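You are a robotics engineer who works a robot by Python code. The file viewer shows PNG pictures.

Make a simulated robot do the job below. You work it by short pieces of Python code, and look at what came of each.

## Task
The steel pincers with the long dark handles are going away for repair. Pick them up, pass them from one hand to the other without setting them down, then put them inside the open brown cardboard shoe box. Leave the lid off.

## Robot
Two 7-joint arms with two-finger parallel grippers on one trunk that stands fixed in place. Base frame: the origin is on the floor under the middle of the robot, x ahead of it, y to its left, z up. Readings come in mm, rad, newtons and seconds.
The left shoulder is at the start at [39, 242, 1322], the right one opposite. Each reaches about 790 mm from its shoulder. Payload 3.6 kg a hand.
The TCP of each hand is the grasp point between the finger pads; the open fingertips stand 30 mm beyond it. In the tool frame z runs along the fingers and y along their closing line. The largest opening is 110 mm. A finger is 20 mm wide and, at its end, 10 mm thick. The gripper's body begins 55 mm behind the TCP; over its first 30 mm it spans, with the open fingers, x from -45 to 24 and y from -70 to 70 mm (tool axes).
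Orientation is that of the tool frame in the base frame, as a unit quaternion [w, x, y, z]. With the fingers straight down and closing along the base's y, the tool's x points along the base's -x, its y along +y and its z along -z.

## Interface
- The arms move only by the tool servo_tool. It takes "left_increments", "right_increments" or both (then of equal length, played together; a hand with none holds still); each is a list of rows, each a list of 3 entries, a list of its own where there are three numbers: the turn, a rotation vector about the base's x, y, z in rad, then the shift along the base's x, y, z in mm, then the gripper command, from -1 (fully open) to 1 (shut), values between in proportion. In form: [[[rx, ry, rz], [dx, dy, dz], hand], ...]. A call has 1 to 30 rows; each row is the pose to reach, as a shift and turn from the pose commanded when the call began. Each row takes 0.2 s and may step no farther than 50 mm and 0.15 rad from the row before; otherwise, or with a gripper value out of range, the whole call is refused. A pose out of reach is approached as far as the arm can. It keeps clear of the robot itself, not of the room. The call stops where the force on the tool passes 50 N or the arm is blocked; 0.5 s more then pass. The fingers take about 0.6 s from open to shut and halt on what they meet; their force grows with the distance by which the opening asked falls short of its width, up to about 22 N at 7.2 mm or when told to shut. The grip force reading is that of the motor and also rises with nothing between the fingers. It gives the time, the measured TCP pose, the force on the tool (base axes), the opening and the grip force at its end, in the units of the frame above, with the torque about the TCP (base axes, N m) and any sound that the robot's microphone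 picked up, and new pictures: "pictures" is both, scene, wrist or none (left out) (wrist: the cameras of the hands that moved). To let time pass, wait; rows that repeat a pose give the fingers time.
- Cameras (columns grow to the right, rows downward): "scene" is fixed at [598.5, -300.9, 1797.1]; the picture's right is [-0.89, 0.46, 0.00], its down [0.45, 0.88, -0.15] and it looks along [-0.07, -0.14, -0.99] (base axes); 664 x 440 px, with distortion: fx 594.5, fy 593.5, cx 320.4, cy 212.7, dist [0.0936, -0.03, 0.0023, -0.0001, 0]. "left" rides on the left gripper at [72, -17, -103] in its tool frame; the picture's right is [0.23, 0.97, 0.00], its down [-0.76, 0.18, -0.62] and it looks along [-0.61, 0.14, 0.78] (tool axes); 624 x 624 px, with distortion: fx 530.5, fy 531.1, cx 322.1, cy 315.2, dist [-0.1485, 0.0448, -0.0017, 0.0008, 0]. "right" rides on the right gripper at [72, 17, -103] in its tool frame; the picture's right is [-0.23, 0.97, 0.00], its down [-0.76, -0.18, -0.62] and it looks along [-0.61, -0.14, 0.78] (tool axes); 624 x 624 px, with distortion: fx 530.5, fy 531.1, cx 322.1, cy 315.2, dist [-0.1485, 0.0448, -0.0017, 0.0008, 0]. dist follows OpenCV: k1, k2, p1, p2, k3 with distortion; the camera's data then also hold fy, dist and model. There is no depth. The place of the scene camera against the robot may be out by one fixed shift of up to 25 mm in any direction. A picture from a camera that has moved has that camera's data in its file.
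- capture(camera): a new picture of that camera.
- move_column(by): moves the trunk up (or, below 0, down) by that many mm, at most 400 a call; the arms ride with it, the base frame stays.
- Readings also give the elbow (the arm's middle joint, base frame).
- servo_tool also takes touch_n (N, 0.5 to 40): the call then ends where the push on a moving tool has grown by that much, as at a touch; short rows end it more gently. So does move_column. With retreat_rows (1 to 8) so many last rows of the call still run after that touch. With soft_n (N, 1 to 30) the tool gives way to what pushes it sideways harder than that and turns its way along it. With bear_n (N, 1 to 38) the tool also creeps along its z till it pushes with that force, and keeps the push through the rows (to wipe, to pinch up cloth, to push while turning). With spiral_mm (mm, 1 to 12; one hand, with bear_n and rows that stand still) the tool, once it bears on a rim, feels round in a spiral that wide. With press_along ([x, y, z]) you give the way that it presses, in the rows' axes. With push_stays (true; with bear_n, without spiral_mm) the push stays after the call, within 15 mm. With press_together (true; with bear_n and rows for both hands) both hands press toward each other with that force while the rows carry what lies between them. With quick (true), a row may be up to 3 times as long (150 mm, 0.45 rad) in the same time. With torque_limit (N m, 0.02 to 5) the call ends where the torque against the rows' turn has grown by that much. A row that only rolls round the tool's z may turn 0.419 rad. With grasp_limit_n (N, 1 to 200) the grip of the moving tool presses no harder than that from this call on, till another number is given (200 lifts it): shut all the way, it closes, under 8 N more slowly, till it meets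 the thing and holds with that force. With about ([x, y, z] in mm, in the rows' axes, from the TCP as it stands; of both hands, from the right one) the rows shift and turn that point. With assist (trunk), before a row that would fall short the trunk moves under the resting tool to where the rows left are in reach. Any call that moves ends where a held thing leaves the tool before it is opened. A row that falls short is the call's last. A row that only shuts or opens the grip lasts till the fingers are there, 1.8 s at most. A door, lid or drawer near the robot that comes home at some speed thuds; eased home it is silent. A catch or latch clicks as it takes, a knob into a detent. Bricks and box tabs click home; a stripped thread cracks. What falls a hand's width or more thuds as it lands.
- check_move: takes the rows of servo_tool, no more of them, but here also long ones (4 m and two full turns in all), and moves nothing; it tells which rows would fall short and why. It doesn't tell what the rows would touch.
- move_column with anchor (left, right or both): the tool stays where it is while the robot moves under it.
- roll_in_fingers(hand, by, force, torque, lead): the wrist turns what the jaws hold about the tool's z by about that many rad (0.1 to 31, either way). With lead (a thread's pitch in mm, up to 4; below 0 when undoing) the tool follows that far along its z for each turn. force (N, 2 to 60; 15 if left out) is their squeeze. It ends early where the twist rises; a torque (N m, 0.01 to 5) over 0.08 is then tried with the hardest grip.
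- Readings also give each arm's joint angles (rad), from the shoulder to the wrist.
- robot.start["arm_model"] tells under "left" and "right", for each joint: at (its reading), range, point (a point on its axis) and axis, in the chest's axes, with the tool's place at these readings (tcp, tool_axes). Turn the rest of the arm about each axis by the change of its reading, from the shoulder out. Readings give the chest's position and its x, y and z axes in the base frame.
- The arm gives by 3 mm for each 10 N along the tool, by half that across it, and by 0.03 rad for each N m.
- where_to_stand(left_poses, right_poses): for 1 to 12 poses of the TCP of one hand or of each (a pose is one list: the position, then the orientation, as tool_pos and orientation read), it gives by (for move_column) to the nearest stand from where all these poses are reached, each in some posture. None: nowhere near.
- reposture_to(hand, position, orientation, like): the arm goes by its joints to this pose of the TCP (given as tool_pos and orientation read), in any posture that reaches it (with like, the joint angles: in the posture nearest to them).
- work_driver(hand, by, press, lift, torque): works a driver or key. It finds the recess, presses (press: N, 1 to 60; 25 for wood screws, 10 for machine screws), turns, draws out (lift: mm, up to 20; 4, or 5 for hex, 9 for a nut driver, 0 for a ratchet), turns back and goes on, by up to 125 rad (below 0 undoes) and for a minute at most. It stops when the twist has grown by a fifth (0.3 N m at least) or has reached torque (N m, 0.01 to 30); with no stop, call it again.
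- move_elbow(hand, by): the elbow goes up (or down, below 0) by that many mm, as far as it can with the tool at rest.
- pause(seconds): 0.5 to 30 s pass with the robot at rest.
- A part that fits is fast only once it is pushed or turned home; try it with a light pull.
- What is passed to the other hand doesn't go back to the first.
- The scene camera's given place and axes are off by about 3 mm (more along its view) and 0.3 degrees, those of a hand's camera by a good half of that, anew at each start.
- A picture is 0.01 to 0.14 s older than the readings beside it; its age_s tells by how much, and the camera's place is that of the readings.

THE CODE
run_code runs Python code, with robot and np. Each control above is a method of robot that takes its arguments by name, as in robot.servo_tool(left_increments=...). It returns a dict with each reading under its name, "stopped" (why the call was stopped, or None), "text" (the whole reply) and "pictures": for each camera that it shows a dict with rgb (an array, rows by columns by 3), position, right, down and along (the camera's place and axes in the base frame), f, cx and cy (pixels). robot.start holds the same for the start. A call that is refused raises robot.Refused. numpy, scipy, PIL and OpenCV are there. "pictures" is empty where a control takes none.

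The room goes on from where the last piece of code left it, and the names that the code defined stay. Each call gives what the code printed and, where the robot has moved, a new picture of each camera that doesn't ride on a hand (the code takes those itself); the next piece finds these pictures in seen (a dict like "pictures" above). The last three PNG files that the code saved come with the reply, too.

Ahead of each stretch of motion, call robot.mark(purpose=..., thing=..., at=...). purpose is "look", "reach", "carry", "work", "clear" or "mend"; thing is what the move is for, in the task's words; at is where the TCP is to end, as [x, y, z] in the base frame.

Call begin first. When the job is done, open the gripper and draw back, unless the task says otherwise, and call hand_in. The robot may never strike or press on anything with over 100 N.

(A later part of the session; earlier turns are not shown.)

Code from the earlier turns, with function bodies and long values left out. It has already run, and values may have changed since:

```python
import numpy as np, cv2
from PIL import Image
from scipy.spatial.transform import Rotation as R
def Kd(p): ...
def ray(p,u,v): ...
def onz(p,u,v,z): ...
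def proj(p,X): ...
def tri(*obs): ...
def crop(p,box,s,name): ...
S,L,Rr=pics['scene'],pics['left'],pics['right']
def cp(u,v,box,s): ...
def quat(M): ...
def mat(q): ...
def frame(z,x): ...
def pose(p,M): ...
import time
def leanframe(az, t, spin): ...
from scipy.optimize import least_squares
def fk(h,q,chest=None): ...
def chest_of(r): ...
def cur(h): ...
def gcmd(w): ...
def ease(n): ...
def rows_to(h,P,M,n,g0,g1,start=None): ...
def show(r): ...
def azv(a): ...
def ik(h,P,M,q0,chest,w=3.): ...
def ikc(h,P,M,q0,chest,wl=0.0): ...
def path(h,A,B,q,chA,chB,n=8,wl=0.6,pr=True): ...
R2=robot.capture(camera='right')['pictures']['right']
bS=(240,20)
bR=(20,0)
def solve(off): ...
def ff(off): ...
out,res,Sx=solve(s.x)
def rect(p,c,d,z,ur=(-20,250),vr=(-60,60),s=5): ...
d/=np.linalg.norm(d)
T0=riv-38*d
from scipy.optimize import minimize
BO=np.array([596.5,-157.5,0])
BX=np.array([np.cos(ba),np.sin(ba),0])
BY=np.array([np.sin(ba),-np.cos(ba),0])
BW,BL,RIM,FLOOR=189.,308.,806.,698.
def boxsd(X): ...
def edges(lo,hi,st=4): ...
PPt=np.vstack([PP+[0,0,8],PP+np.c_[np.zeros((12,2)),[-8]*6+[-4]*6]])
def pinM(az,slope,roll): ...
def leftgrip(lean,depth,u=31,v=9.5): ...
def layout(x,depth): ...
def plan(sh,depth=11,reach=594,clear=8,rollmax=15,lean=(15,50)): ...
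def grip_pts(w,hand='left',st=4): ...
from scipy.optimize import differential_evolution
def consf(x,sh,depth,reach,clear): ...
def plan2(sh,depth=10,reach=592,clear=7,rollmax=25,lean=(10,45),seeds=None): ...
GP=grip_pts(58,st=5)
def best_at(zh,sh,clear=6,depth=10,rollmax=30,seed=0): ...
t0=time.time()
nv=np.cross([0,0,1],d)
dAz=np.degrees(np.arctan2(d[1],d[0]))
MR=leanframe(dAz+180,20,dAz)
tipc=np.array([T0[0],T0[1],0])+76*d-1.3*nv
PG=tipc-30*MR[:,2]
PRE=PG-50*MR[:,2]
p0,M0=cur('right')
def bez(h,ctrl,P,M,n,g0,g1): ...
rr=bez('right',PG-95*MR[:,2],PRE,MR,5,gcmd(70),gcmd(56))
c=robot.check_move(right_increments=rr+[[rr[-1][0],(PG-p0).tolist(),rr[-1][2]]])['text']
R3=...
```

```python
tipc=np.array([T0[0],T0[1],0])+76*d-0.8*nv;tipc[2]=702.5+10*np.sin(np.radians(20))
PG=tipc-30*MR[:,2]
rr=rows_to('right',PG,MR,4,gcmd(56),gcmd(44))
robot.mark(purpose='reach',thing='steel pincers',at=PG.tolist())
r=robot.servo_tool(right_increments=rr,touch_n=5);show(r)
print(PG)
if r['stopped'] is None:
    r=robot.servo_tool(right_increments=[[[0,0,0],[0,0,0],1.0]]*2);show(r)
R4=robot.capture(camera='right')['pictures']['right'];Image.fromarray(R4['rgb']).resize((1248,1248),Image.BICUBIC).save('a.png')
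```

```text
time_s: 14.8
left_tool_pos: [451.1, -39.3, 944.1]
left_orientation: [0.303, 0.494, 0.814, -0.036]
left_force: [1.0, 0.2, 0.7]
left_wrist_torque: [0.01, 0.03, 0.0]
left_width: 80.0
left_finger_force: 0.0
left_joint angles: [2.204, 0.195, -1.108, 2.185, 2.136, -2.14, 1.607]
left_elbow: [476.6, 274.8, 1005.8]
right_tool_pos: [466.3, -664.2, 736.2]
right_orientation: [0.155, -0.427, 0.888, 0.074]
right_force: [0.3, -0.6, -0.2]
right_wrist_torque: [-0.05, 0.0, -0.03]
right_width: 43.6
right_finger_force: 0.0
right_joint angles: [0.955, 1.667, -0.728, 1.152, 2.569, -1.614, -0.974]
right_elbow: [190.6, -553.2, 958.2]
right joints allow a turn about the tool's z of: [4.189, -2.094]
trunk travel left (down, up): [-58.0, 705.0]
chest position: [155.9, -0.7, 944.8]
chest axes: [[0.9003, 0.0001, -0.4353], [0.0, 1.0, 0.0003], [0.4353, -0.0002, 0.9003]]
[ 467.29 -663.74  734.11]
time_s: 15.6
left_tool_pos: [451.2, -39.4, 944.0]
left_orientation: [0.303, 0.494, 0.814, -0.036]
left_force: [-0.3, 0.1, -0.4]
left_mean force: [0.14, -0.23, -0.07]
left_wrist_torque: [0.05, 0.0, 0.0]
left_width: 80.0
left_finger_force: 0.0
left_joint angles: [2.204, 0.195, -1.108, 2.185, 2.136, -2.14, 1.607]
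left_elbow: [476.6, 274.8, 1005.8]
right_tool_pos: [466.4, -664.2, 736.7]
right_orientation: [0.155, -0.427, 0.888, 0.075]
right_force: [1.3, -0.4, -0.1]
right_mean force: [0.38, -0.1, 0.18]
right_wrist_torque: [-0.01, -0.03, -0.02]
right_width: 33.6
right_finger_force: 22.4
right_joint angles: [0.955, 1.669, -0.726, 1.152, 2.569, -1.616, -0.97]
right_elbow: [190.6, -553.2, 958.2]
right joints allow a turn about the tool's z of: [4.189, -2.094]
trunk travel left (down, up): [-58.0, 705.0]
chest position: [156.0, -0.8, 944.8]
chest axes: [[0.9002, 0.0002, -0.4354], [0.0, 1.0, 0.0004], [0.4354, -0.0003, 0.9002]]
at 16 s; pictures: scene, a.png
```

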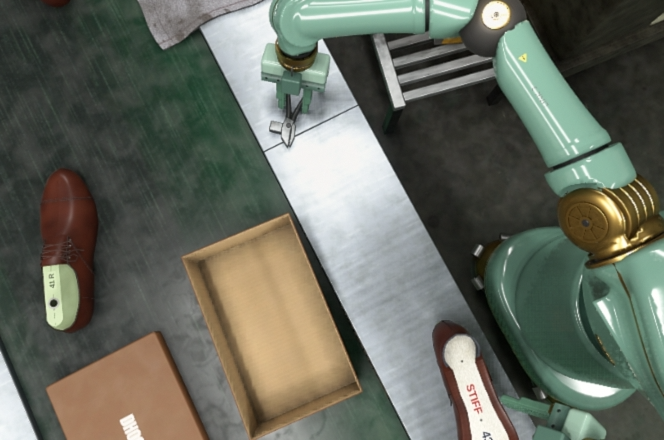

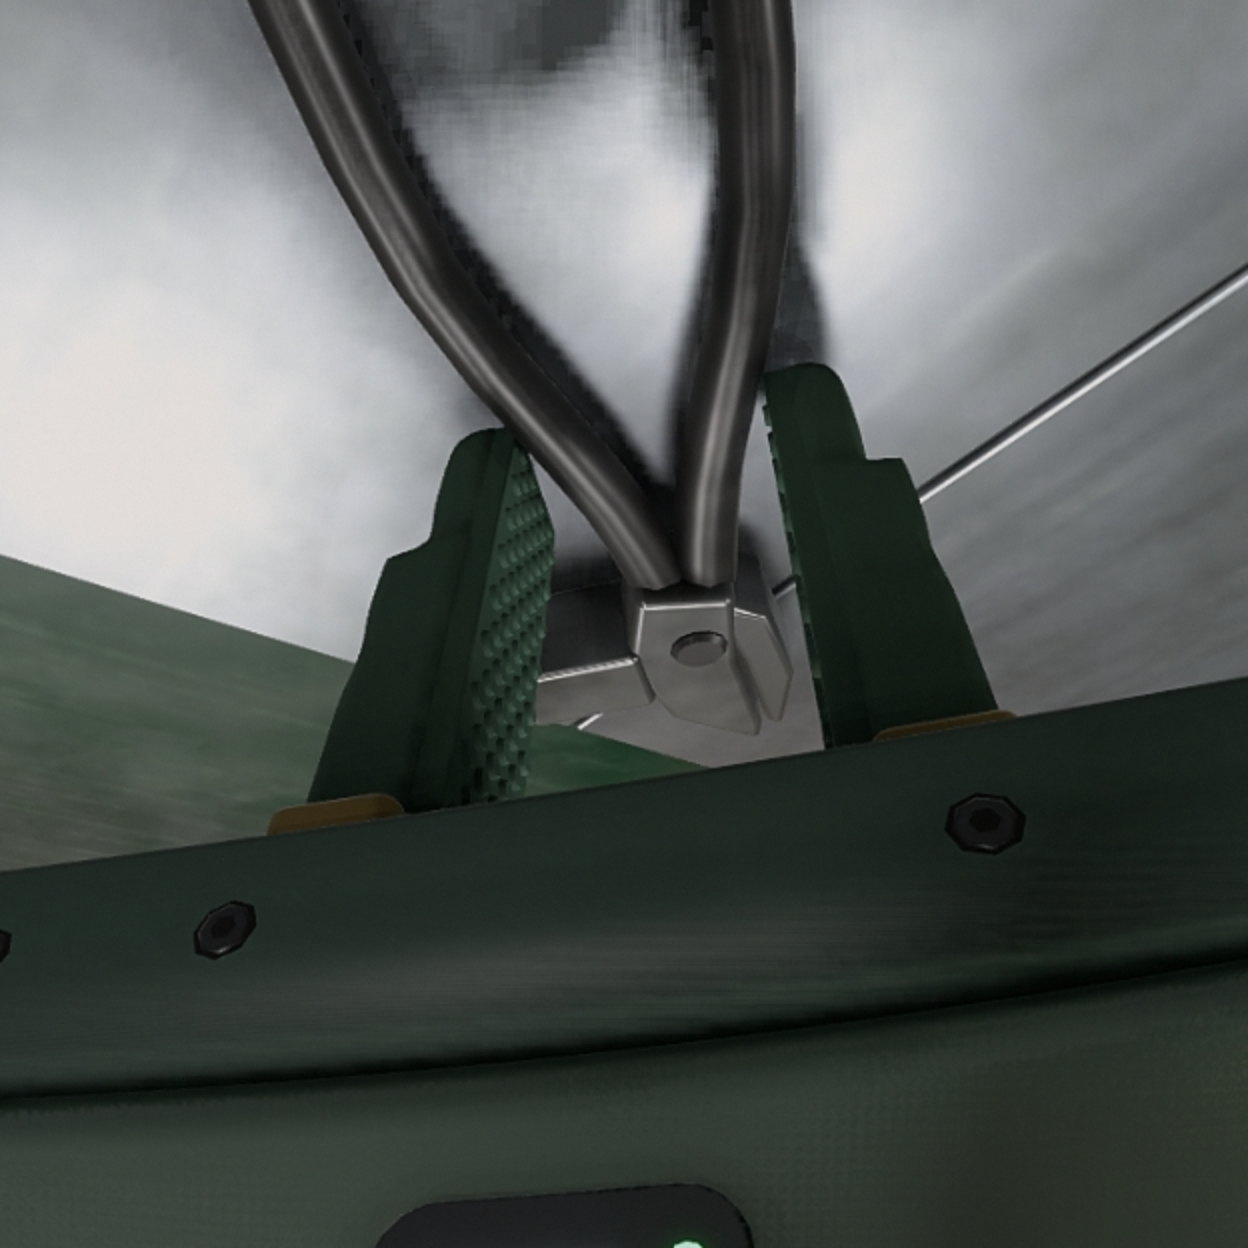

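```python
G0=cur('right')
robot.mark(purpose='carry',thing='steel pincers',at=[520,-290,900])
rr=rows_to('right',G0[0]+[2,6,45],G0[1],4,1,1)
r=robot.servo_tool(right_increments=rr);show(r)
R5=robot.capture(camera='right')['pictures']['right']
Image.fromarray(R5['rgb']).resize((1248,1248),Image.BICUBIC).save('a.png')
a=np.hstack([R4['rgb'][150:400,200:450],R5['rgb'][150:400,200:450]]);Image.fromarray(a).resize((1500,750),Image.BICUBIC).save('b.png')
```

```text
time_s: 16.9
left_tool_pos: [451.3, -39.7, 943.9]
left_orientation: [0.303, 0.494, 0.814, -0.036]
left_force: [0.1, 0.3, 0.4]
left_wrist_torque: [0.02, -0.02, 0.02]
left_width: 80.0
left_finger_force: 0.1
left_joint angles: [2.204, 0.195, -1.108, 2.185, 2.136, -2.14, 1.607]
left_elbow: [476.6, 274.8, 1005.8]
right_tool_pos: [469.1, -659.2, 779.9]
right_orientation: [0.153, -0.426, 0.888, 0.074]
right_force: [0.6, 0.0, -2.3]
right_wrist_torque: [-0.02, 0.0, -0.01]
right_width: 33.1
right_finger_force: 22.0
right_joint angles: [0.977, 1.695, -0.621, 1.178, 2.587, -1.759, -0.841]
right_elbow: [182.4, -556.3, 969.4]
right joints allow a turn about the tool's z of: [4.014, -2.094]
trunk travel left (down, up): [-58.0, 705.0]
chest position: [156.1, -1.0, 944.7]
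chest axes: [[0.9002, 0.0002, -0.4355], [0.0001, 1.0, 0.0007], [0.4355, -0.0006, 0.9002]]
at 17 s; pictures: scene, a.png, b.png
```

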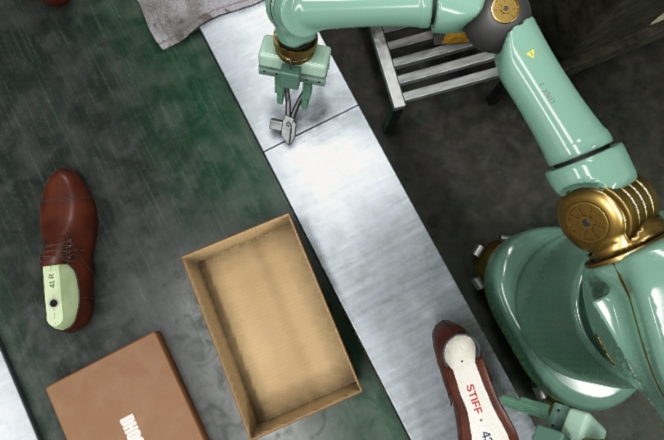

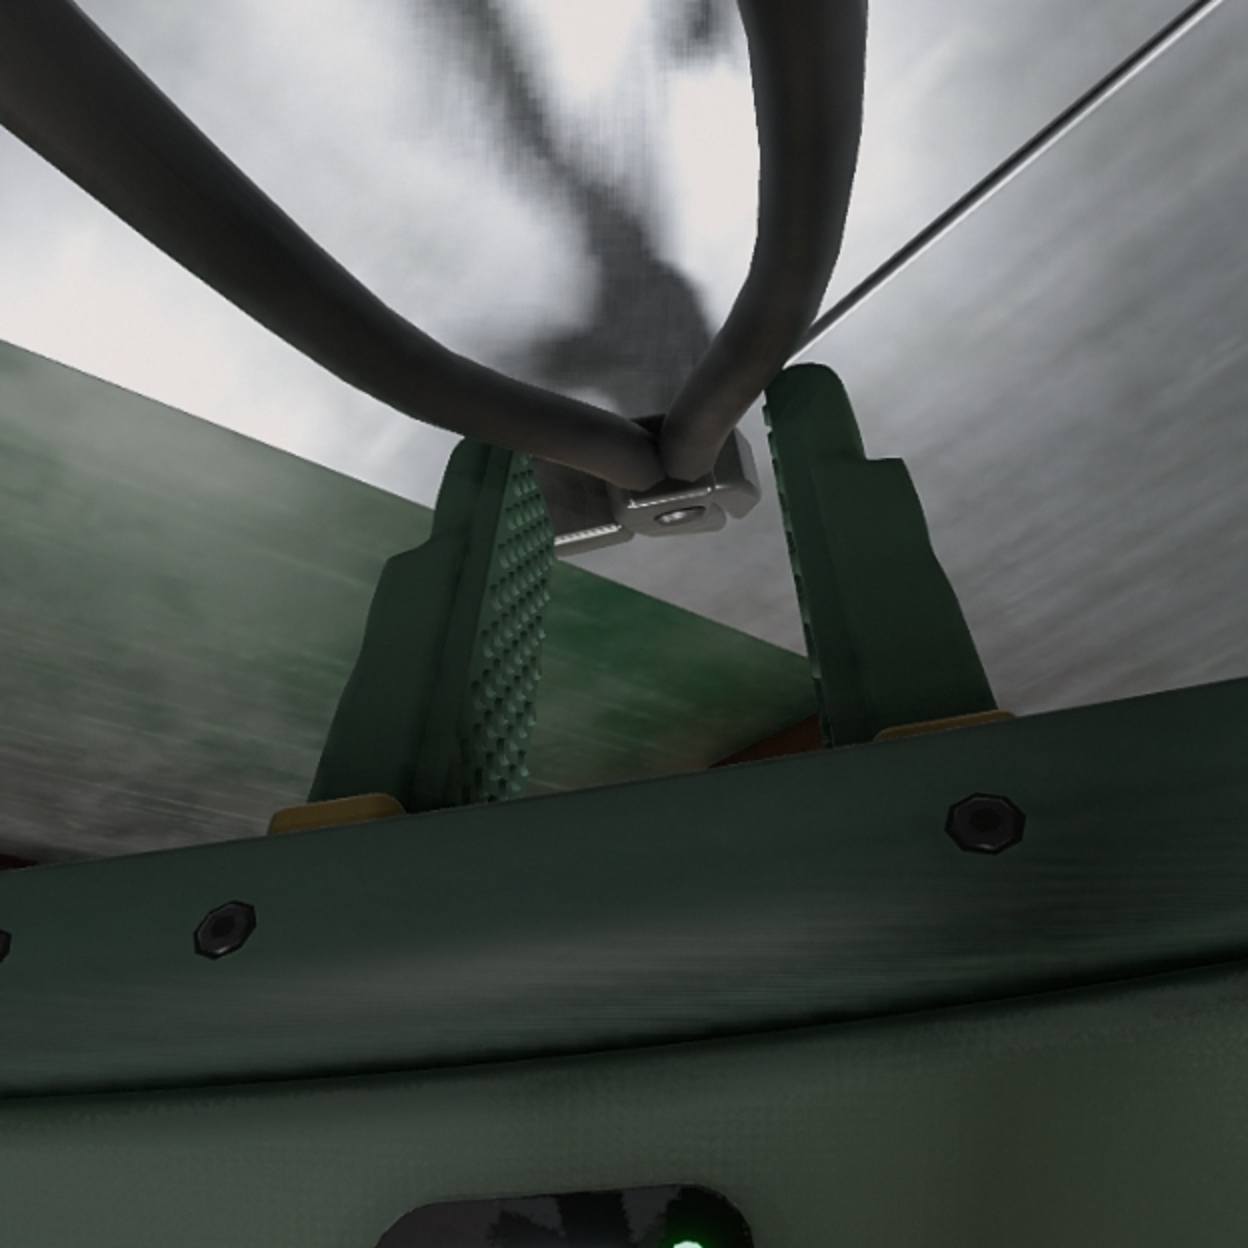

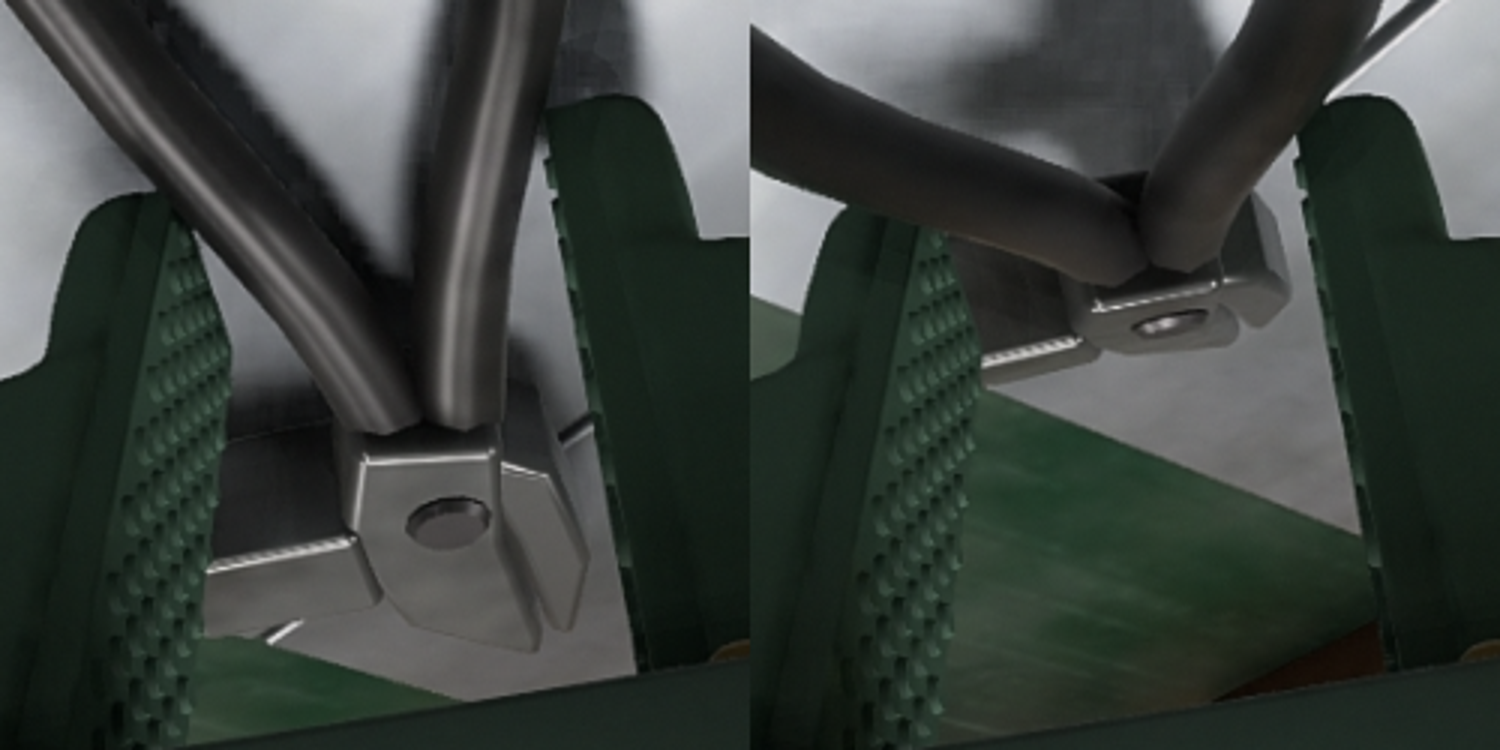

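```python
# pincers frame on the bench (origin at axis height)
Mp0=np.stack([d,nv,[0,0,1]],1);Op0=np.array([T0[0],T0[1],709.5])
def toP(X): return (X-Op0)@Mp0
def two(u,v): return ((u+.5)/2-.5,(v+.5)/2-.5)
def six(u,v,off=0): return (200+(u-off+.5)/3-.5,150+(v+.5)/3-.5)
feat={'rivet':(cp(657,717,bR,4),two(686,511),six(449,525),six(1168,326,750)),
      'neckL':(cp(563,637,bR,4),two(637,467),six(364,459),six(1095,303,750)),
      'neckR':(cp(677,632,bR,4),two(710,464),six(492,454),six(1219,284,750)),
      'ham_in':(cp(574,728,bR,4),two(634,520),six(353,541),six(1080,341,750))}
FP={}
for k,(a,b,c,e) in feat.items():
    X,er=tri((R2,*a),(R3,*b));FP[k]=toP(X);print(k,FP[k],er,proj(R4,X)[0]-c)
t5,M5=cur('right');t4,M4=G0
def f(x):
    piv=np.array([87,0,0.]);Rm=R.from_rotvec([0,x[0],0]).as_matrix();res=[]
    for k in feat:
        X=Op0+Mp0@(Rm@(FP[k]-piv)+piv+x[1:4]);X=t5+M5@M4.T@(X-t4)
        X4=Op0+Mp0@FP[k]
        res+=list((proj(R5,X)[0]-feat[k][3])-(proj(R4,X4)[0]-feat[k][2]))
    return np.r_[res,0.5*x[1:4]]
s=least_squares(f,[-.4,0,0,0]);print(np.degrees(s.x[0]),s.x[1:],s.fun)
Rm=R.from_rotvec([0,s.x[0],0]).as_matrix()
X=Op0+Mp0@(Rm@(np.array([1,-5,-7.5])-[87,0,0])+[87,0,0]+s.x[1:4]);print('jaw tip',t5+M5@M4.T@(X-t4))
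print(robot.capture(camera='right').keys())
crop(seen['scene'],(240,20,370,170),7,'a.png')
```

```text
rivet [37.39  0.43  8.52] [0.1, 0.1] [-1.15  3.14]
neckL [50.73  7.43  5.54] [0.1, 0.1] [-2.37  0.57]
neckR [47.38 -6.59  5.85] [0.1, 0.1] [-0.19  0.69]
ham_in [39.93 10.81  9.9 ] [0.1, 0.1] [-0.6   3.06]
-30.423211445427985 [ 0.29 -1.2   0.63] [ 0.68 -1.61  0.03 -0.43 -1.67  0.04  0.94  2.    0.15 -0.6   0.32]
jaw tip [ 509.13 -601.65  703.02]
dict_keys(['stopped', 'text', 'taken', 'pictures'])
at 17 s; pictures: a.png
```

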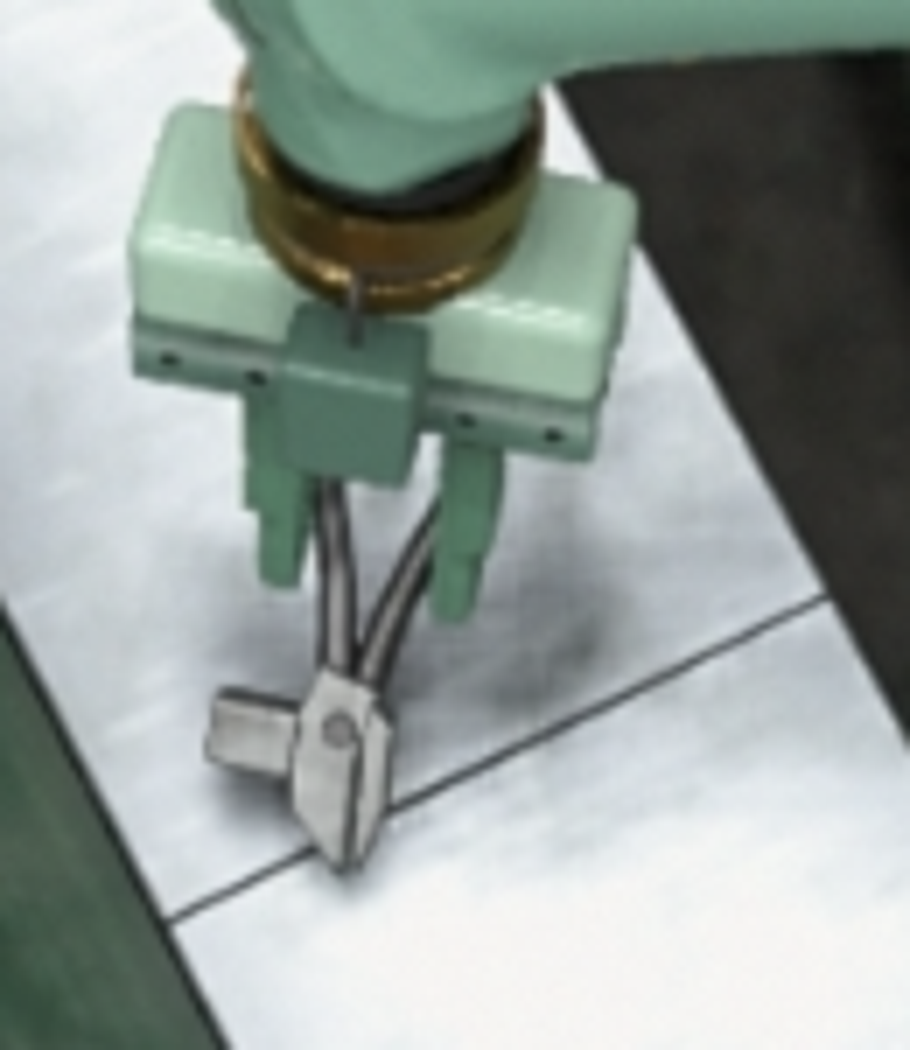

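```python
yaw=12.
dh=R.from_euler('z',yaw,degrees=True).as_matrix()@d;hAz=np.degrees(np.arctan2(dh[1],dh[0]))
MR2=leanframe(hAz+180,5,hAz)
tip2=np.array([T0[0],T0[1],0])+104.5*d+16.5*nv;tip2[2]=703.2
PG2=tip2-30*MR2[:,2];HOV=PG2-24*MR2[:,2]
robot.mark(purpose='mend',thing='steel pincers',at=PG2.tolist())
rr=rows_to('right',cur('right')[0]+[-2,-6,-45.5],cur('right')[1],5,1,1)
rr+=[[rr[-1][0],rr[-1][1],gcmd(43)]]*2
r=robot.servo_tool(right_increments=rr);show(r)
p0,M0=cur('right')
rv=R.from_matrix(MR2@M0.T).as_rotvec();dp=HOV-p0
rr=[]
for s,sz,w in [(0,.5,43),(.15,.9,43),(.45,1.05,36),(.8,1.05,26),(1,1,19)]:
    rr.append([(rv*s).tolist(),[dp[0]*s,dp[1]*s,dp[2]*sz],gcmd(w)])
print(rv,dp)
if r['stopped'] is None and r['right_width']>39:
    r=robot.servo_tool(right_increments=rr);show(r)
R6=robot.capture(camera='right')['pictures']['right']
Image.fromarray(R6['rgb']).resize((1248,1248),Image.BICUBIC).save('a.png')
Image.fromarray(np.vstack([rect(R6,T0,d,709,ur=(0,150),vr=(-40,40),s=8),rect(R3,T0,d,709,ur=(0,150),vr=(-40,40),s=8)])).save('b.png')
```

```text
time_s: 18.5
left_tool_pos: [451.2, -39.3, 943.9]
left_orientation: [0.303, 0.494, 0.814, -0.036]
left_force: [-0.3, -0.2, 0.3]
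left_mean force: [0.27, 0.04, 0.51]
left_wrist_torque: [0.0, 0.0, -0.05]
left_width: 80.0
left_finger_force: 0.2
left_joint angles: [2.204, 0.195, -1.108, 2.185, 2.136, -2.14, 1.606]
left_elbow: [476.6, 274.8, 1005.8]
right_tool_pos: [467.2, -663.0, 735.0]
right_orientation: [0.155, -0.427, 0.888, 0.075]
right_force: [0.3, -0.2, -0.1]
right_mean force: [0.18, -0.02, 0.19]
right_wrist_torque: [0.0, 0.0, -0.01]
right_width: 43.4
right_finger_force: 0.1
right_joint angles: [0.951, 1.66, -0.717, 1.143, 2.567, -1.625, -0.969]
right_elbow: [188.9, -558.6, 955.7]
right joints allow a turn about the tool's z of: [4.189, -2.094]
trunk travel left (down, up): [-58.0, 705.0]
chest position: [155.9, -0.6, 944.8]
chest axes: [[0.9003, 0.0001, -0.4353], [0.0, 1.0, 0.0003], [0.4353, -0.0002, 0.9003]]
[-0.22  0.14  0.21] [  0.01 -29.99  21.99]
time_s: 19.9
left_tool_pos: [451.1, -39.3, 944.1]
left_orientation: [0.303, 0.494, 0.814, -0.036]
left_force: [0.4, -0.1, 0.9]
left_wrist_torque: [0.01, -0.05, 0.0]
left_width: 80.0
left_finger_force: 0.0
left_joint angles: [2.204, 0.195, -1.108, 2.185, 2.136, -2.14, 1.607]
left_elbow: [477.2, 277.2, 1008.2]
right_tool_pos: [467.2, -692.9, 757.2]
right_orientation: [0.039, -0.524, 0.851, 0.023]
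right_force: [-0.4, 0.0, 0.5]
right_wrist_torque: [-0.01, 0.01, -0.01]
right_width: 19.4
right_finger_force: 0.0
right_joint angles: [1.063, 1.506, -0.485, 1.073, 2.232, -2.033, -0.885]
right_elbow: [213.6, -551.5, 923.0]
right joints allow a turn about the tool's z of: [3.84, -2.094]
trunk travel left (down, up): [-58.0, 705.0]
chest position: [156.0, -0.6, 944.8]
chest axes: [[0.9003, 0.0, -0.4353], [0.0001, 1.0, 0.0002], [0.4353, -0.0002, 0.9003]]
at 20 s; pictures: scene, a.png, b.png
```

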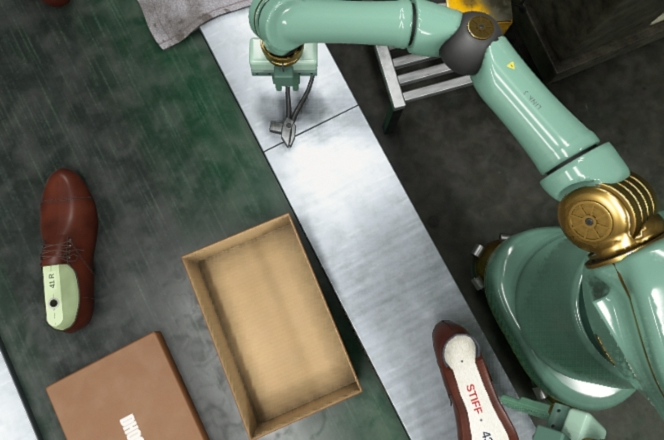

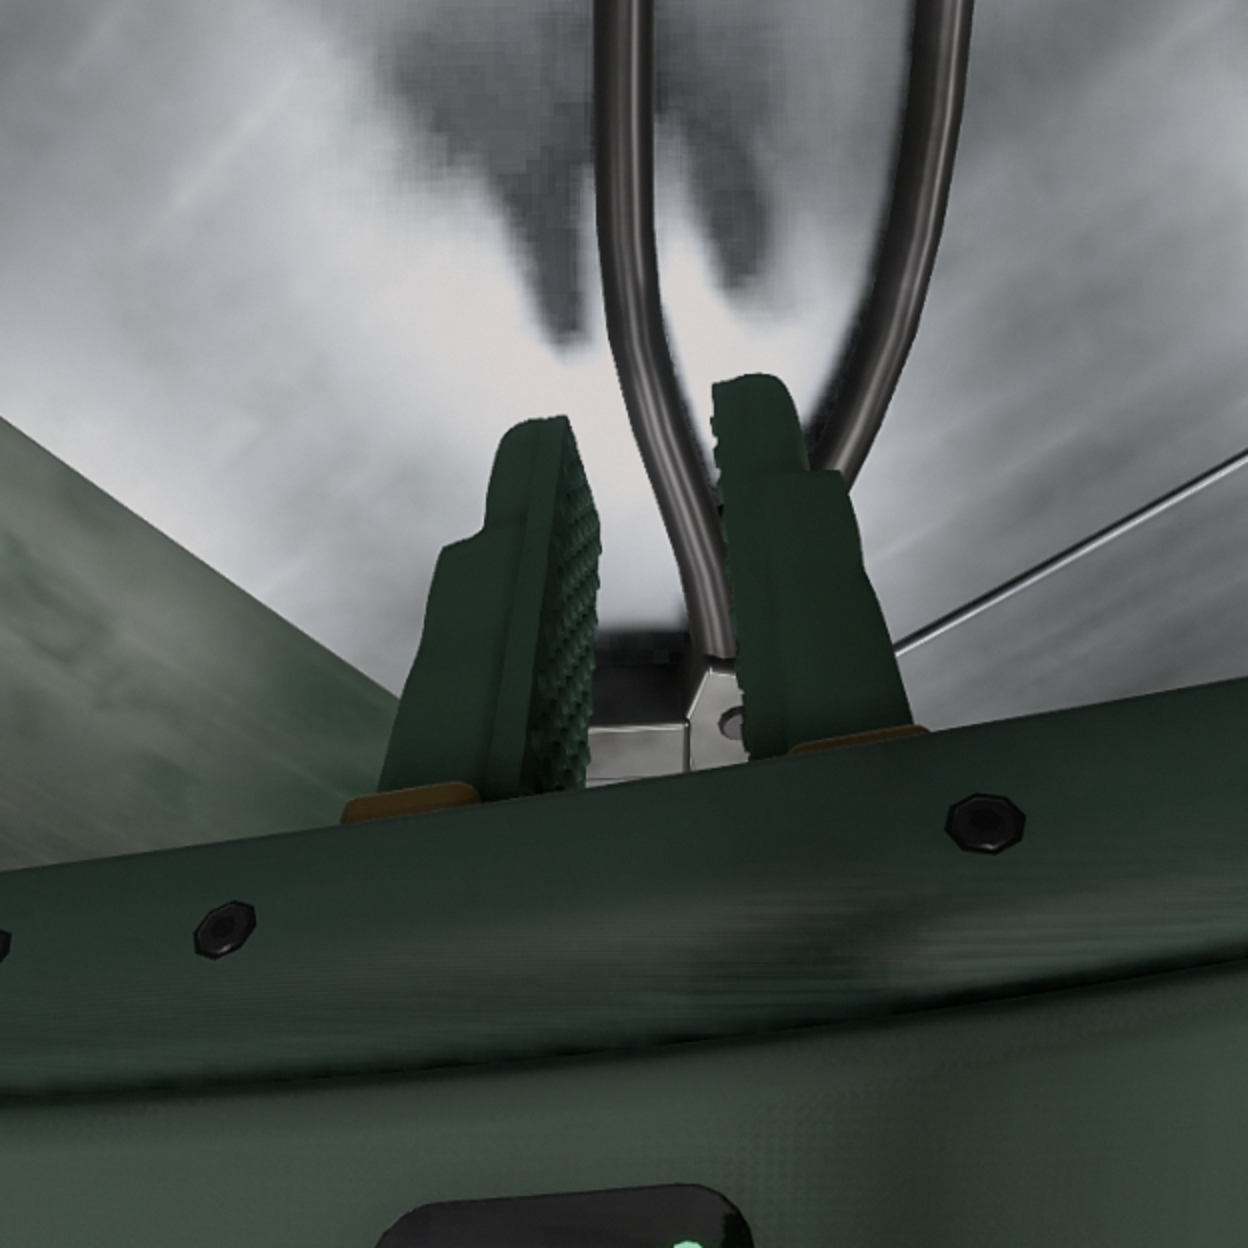

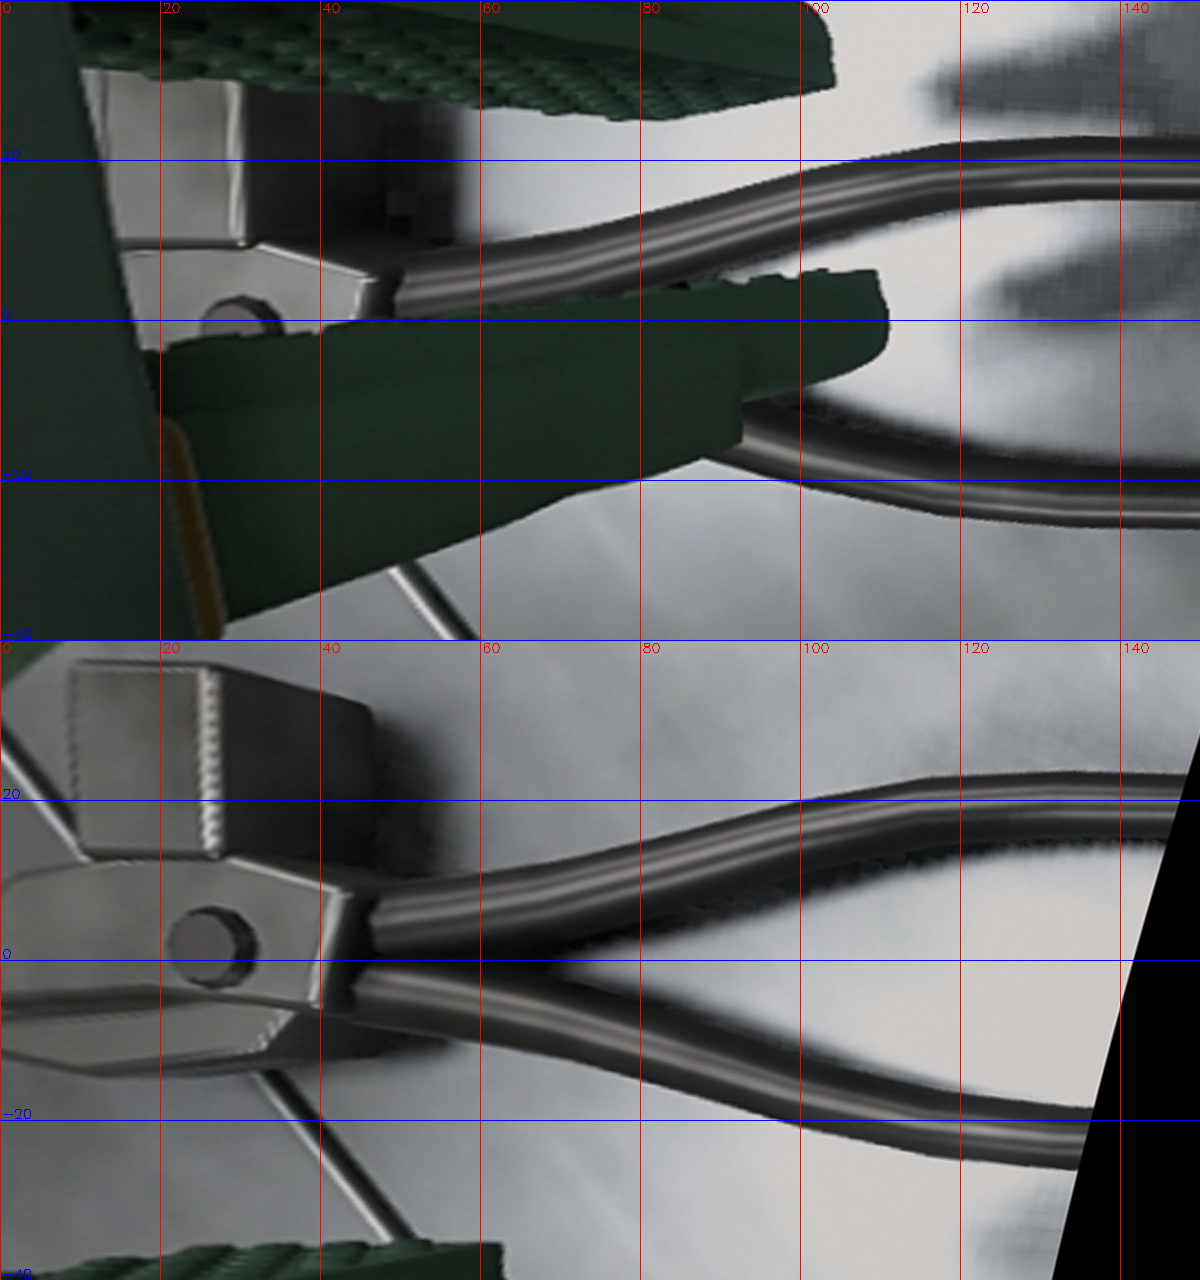

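```python
t,M=cur('right');print(toP(t+30*M[:,2]))
tip2=np.array([T0[0],T0[1],0])+105*d+15.2*nv;tip2[2]=702.6
PG2=tip2-30*MR2[:,2]
robot.mark(purpose='reach',thing='steel pincers',at=PG2.tolist())
rr=rows_to('right',PG2,MR2,3,gcmd(19),gcmd(19))
r=robot.servo_tool(right_increments=rr,touch_n=4);show(r)
t,M=cur('right');print(toP(t+30*M[:,2]),t+30*M[:,2])
if (t+30*M[:,2])[2]<705.5:
    r=robot.servo_tool(right_increments=[[[0,0,0],[0,0,0],1.0]]);show(r)
R7=robot.capture(camera='right')['pictures']['right']
Image.fromarray(R7['rgb']).resize((1248,1248),Image.BICUBIC).save('a.png')
```

```text
[106.38  16.89  17.82]
time_s: 21.3
left_tool_pos: [451.2, -39.4, 944.0]
left_orientation: [0.303, 0.494, 0.814, -0.036]
left_force: [-0.2, -0.4, -0.1]
left_wrist_torque: [0.02, 0.0, -0.02]
left_width: 80.0
left_finger_force: 0.1
left_joint angles: [2.204, 0.195, -1.108, 2.185, 2.136, -2.14, 1.606]
left_elbow: [477.4, 276.6, 1006.4]
right_tool_pos: [467.7, -691.5, 731.7]
right_orientation: [0.034, -0.523, 0.851, 0.022]
right_force: [0.1, -0.2, 0.1]
right_wrist_torque: [0.0, 0.02, 0.04]
right_width: 19.4
right_finger_force: 0.1
right_joint angles: [1.0, 1.508, -0.511, 1.084, 2.206, -1.922, -0.937]
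right_elbow: [214.9, -550.5, 920.5]
right joints allow a turn about the tool's z of: [3.84, -2.094]
trunk travel left (down, up): [-58.0, 705.0]
chest position: [156.0, -0.7, 944.8]
chest axes: [[0.9003, 0.0001, -0.4353], [0.0, 1.0, 0.0003], [0.4353, -0.0003, 0.9003]]
[105.27  16.36  -7.7 ] [ 468.75 -689.31  701.8 ]
time_s: 21.9
left_tool_pos: [451.1, -39.4, 944.0]
left_orientation: [0.303, 0.494, 0.814, -0.036]
left_force: [-1.0, 0.0, 0.2]
left_mean force: [-0.19, 0.24, 0.05]
left_wrist_torque: [-0.04, 0.01, 0.0]
left_width: 80.0
left_finger_force: 0.0
left_joint angles: [2.204, 0.195, -1.108, 2.185, 2.136, -2.14, 1.606]
left_elbow: [477.4, 276.6, 1006.4]
right_tool_pos: [467.3, -691.1, 731.8]
right_orientation: [0.034, -0.524, 0.851, 0.022]
right_force: [0.1, 0.7, 0.0]
right_mean force: [0.03, -0.02, 0.48]
right_wrist_torque: [-0.01, -0.01, 0.02]
right_width: 8.3
right_finger_force: 21.6
right_joint angles: [0.998, 1.51, -0.511, 1.086, 2.208, -1.92, -0.937]
right_elbow: [213.0, -552.2, 922.9]
right joints allow a turn about the tool's z of: [3.84, -2.094]
trunk travel left (down, up): [-58.0, 705.0]
chest position: [156.0, -0.7, 944.8]
chest axes: [[0.9003, 0.0001, -0.4353], [0.0, 1.0, 0.0003], [0.4353, -0.0003, 0.9003]]
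at 22 s; pictures: scene, a.png
```

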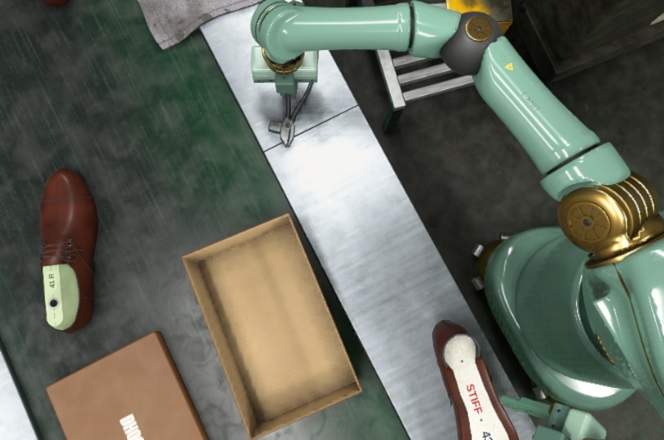

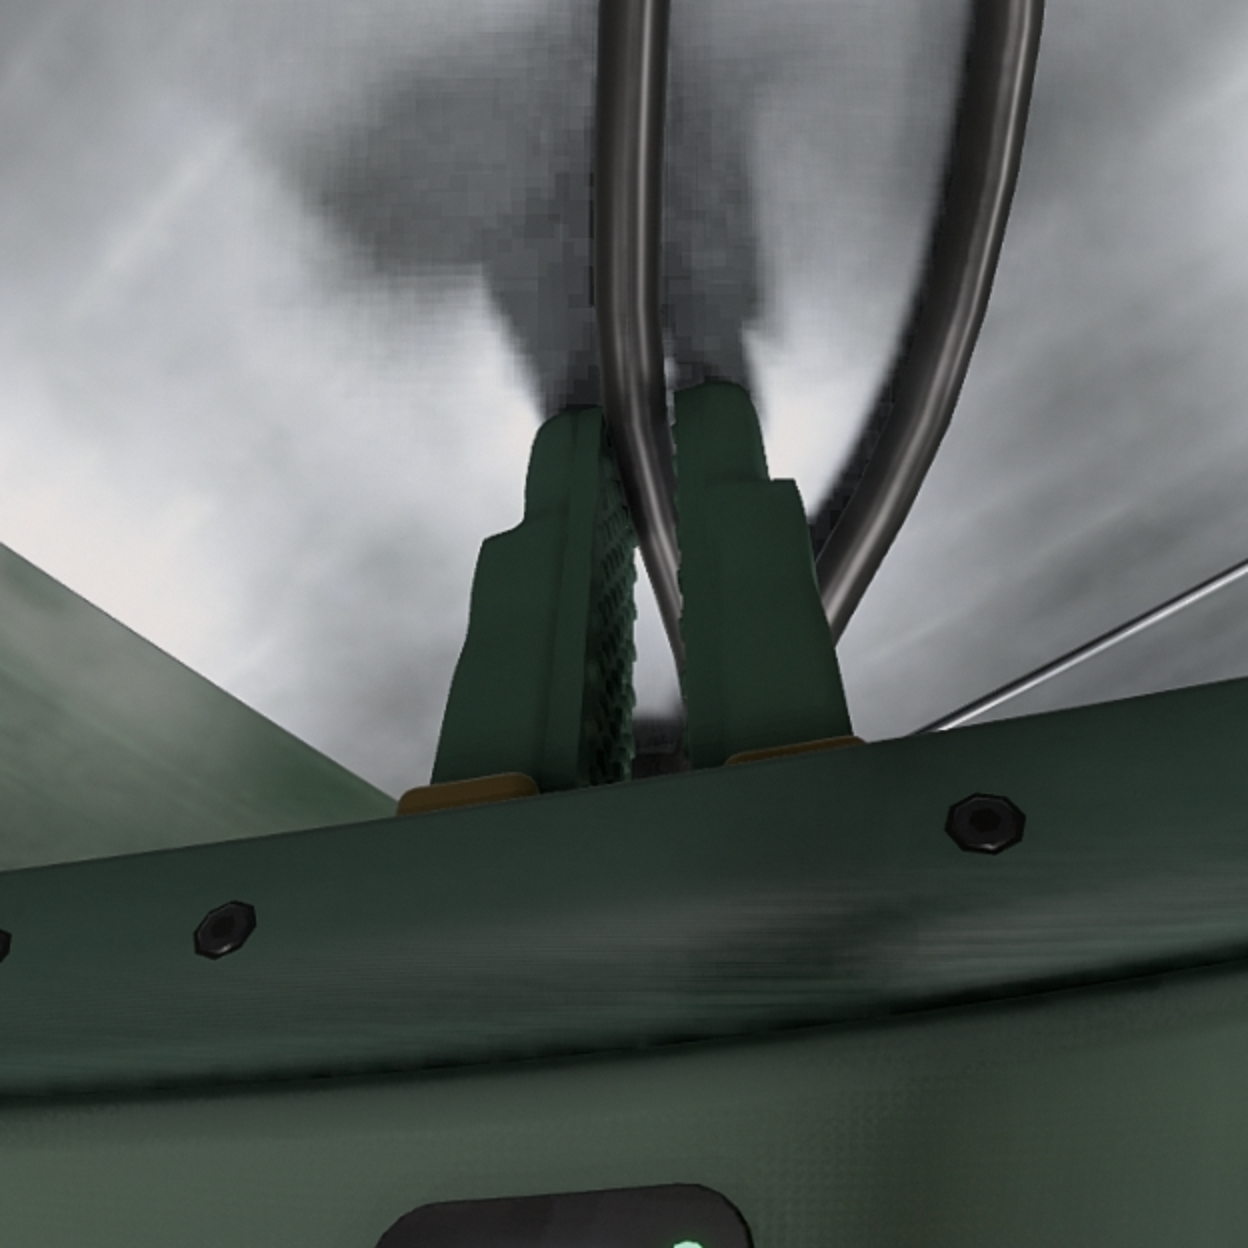

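```python
G1=cur('right');S7=seen['scene']
robot.mark(purpose='carry',thing='steel pincers',at=[520,-290,900])
rr=rows_to('right',G1[0]+[0,6,40],G1[1],4,1,1)
r=robot.servo_tool(right_increments=rr);show(r)
R8=robot.capture(camera='right')['pictures']['right']
Image.fromarray(np.hstack([R7['rgb'],R8['rgb']])).save('a.png')
S8=robot.capture(camera='scene')['pictures']['scene']
crop(S8,(240,20,370,170),7,'b.png')
```

```text
time_s: 23.1
left_tool_pos: [451.4, -39.7, 943.9]
left_orientation: [0.303, 0.494, 0.814, -0.036]
left_force: [0.8, -0.4, -0.3]
left_wrist_torque: [0.0, 0.01, 0.02]
left_width: 80.0
left_finger_force: 0.1
left_joint angles: [2.204, 0.195, -1.108, 2.185, 2.136, -2.14, 1.607]
left_elbow: [477.4, 276.6, 1006.4]
right_tool_pos: [467.4, -685.5, 772.8]
right_orientation: [0.031, -0.524, 0.851, 0.02]
right_force: [-1.3, 0.7, -3.4]
right_wrist_torque: [-0.17, 0.08, -0.01]
right_width: 8.3
right_finger_force: 22.1
right_joint angles: [1.07, 1.527, -0.468, 1.127, 2.255, -2.082, -0.813]
right_elbow: [209.2, -551.1, 929.9]
right joints allow a turn about the tool's z of: [3.84, -2.618]
trunk travel left (down, up): [-58.0, 705.0]
chest position: [156.7, 0.3, 945.7]
chest axes: [[0.9001, 0.0003, -0.4356], [0.0, 1.0, 0.0006], [0.4356, -0.0006, 0.9001]]
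at 23 s; pictures: scene, a.png, b.png
```

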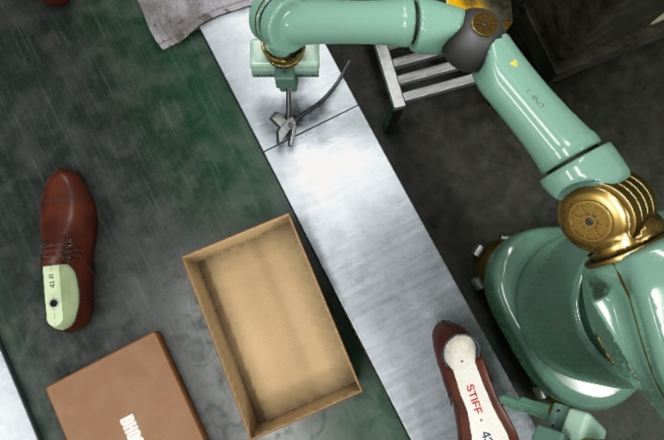

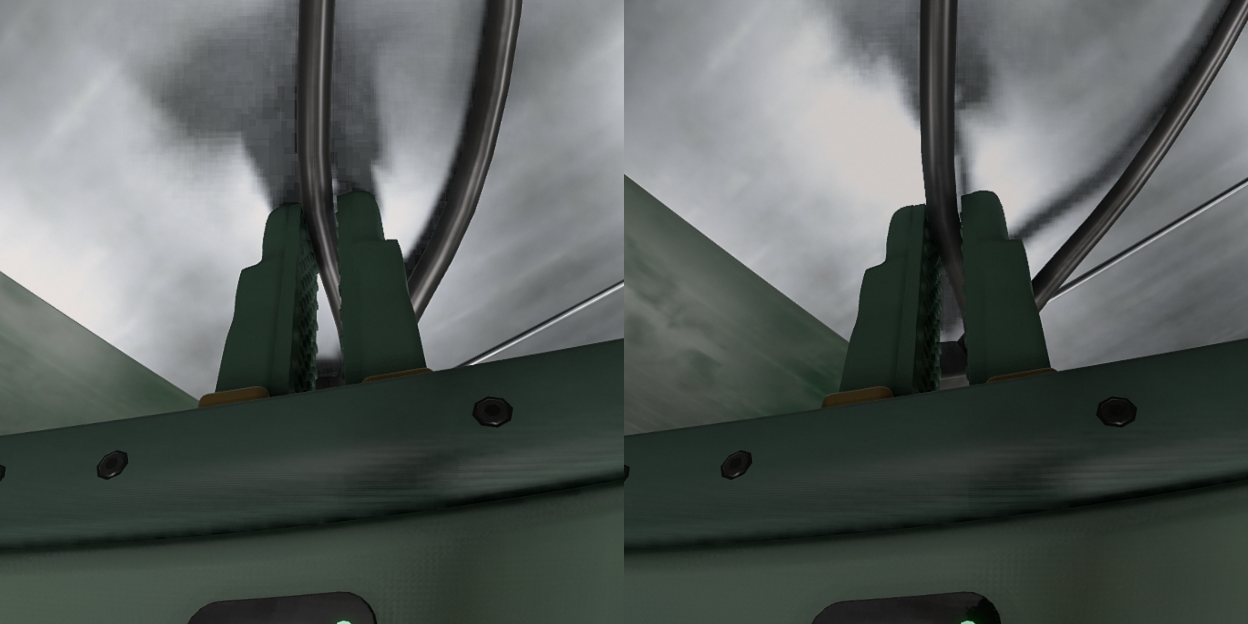

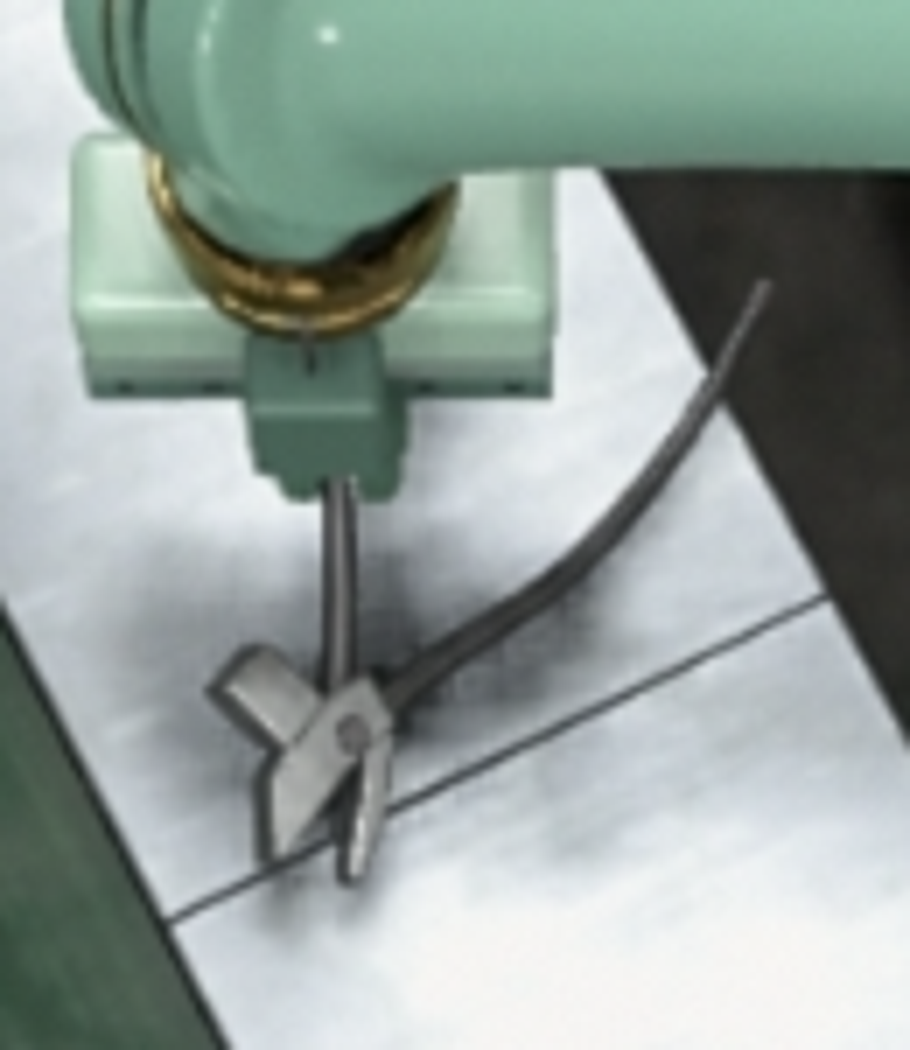

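```python
from scipy.interpolate import interp1d
def shift(p):
    p=dict(p);p['position']=np.array(p['position'])+(Sx['position']-S['position']);return p
S8x=shift(S8)
# model in the pincers' frame, as they lay
RIV=np.array([38,0.3,0.])
hu=np.array([48,60,70,84,99,116,132,150,170,193,216.])
hAv=np.array([4.3,5.3,6.8,10.4,15,18.5,19.4,19.3,18.3,16.7,15]);hBv=np.array([-3.5,-5.2,-7.5,-11.5,-16.3,-20.3,-22,-22.7,-22,-19,-15.3])
uu=np.linspace(48,216,85)
HA=np.c_[uu,np.interp(uu,hu,hAv),0*uu];HB=np.c_[uu,np.interp(uu,hu,hBv),0*uu]
def opened(X,phi): return (np.atleast_2d(X)-RIV)@R.from_euler('z',-phi,degrees=True).as_matrix().T+RIV
GPt=np.array([103,15.8,0.]);rod=np.array([np.cos(np.radians(12)),np.sin(np.radians(12)),0]);cl=np.cross([0,0,1],rod)
Og=Op0+Mp0@[2,0,0]
def poseA(x,hand):
    t,M=hand;Rm=(R.from_rotvec(cl*np.radians(x[0]))*R.from_rotvec(rod*np.radians(x[1]))*R.from_euler('z',x[6],degrees=True)).as_matrix()
    D=M@G1[1].T;Mw=D@Mp0@Rm;Ow=t+D@(Og+Mp0@(GPt-Rm@GPt+x[3:6])-G1[0]);return Ow,Mw
def curve_res(p,C,pts):
    uv=proj(p,C);out=[]
    for q in pts:
        k=np.argmin(np.linalg.norm(uv[:-1]-q,axis=1));e=uv[k+1]-uv[k];e/=np.linalg.norm(e);w=q-uv[k];out.append(e[0]*w[1]-e[1]*w[0])
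    return out
H8=cur('right')
def f(x):
    O,M=poseA(x,H8);W=lambda X:np.atleast_2d(X)@M.T+O
    res=[]
    for X,uv in [(RIV+[0,0,8.5],(352,733)),(opened(HB[-1],x[2]),(766,283)),(opened([1,-5,7],x[2]),(272,858)),([4,-10,6],(350,878)),(opened([22,34,7.5],x[2]),(222,690)),(opened([39,34,7.5],x[2]),(265,652))]:
        res+=list(proj(S8x,W(X))[0]-cp(*uv,bS,7))
    res+=curve_res(S8x,W(opened(HB,x[2])),np.array([cp(*q,bS,7) for q in [(450,660),(560,583),(660,465)]]))
    res+=list(0.4*np.array(curve_res(R8,W(opened(HB,x[2])),np.array([(420,290),(478,220),(540,135),(590,55),(618,10)],float))))
    res+=list(0.4*np.array(curve_res(R8,W(HA),np.array([(314,10),(313,100),(316,170),(324,240)],float))))
    return np.r_[res,0.5*x[3:6],0.3*x[6]]
for r0 in (0,20,-20):
    s=least_squares(f,[0,r0,25,0,0,0,0]);print(s.x,round(s.cost,1))
print(s.fun)
O,M=poseA(s.x,H8);print('rivet',O+M@RIV,'free end',O+M@opened(HB[-1],s.x[2])[0],'held end',O+M@HA[-1],'tips',O+M@opened([1,-5,-7.5],s.x[2])[0],O+M@[4,-10,-7.5],'low free',(opened(HB,s.x[2])@M.T+O)[:,2].min())
im=cv2.resize(R8['rgb'],None,fx=1.5,fy=1.5)
for C in (HA,opened(HB,s.x[2])):
    for u,v in proj(R8,C@M.T+O):
        if abs(u)<2000 and abs(v)<2000: cv2.circle(im,(int(u*1.5),int(v*1.5)),2,(255,0,0),-1)
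Image.fromarray(im).save('a.png')
```

```text
[-16.2   28.79  29.45  -3.58  -1.11  -0.49  -1.15] 5.0
[-16.2   28.79  29.45  -3.58  -1.11  -0.49  -1.15] 5.0
[-16.2   28.79  29.45  -3.58  -1.11  -0.49  -1.15] 5.0
[-0.26  0.58  0.07  0.78  0.55 -0.06  0.85 -0.55  0.02  0.46 -0.39 -1.15
  0.88  0.91  0.23  0.43  0.03 -0.19 -0.42  0.24 -0.06 -0.07  0.35 -0.31
 -1.79 -0.56 -0.24 -0.35]
rivet [ 498.53 -622.58  730.72] free end [ 335.04 -689.64  704.23] held end [ 400.03 -766.53  769.15] tips [ 532.08 -605.29  725.37] [ 514.3  -594.95  713.22] low free 704.2314444870665
at 23 s; pictures: a.png
```

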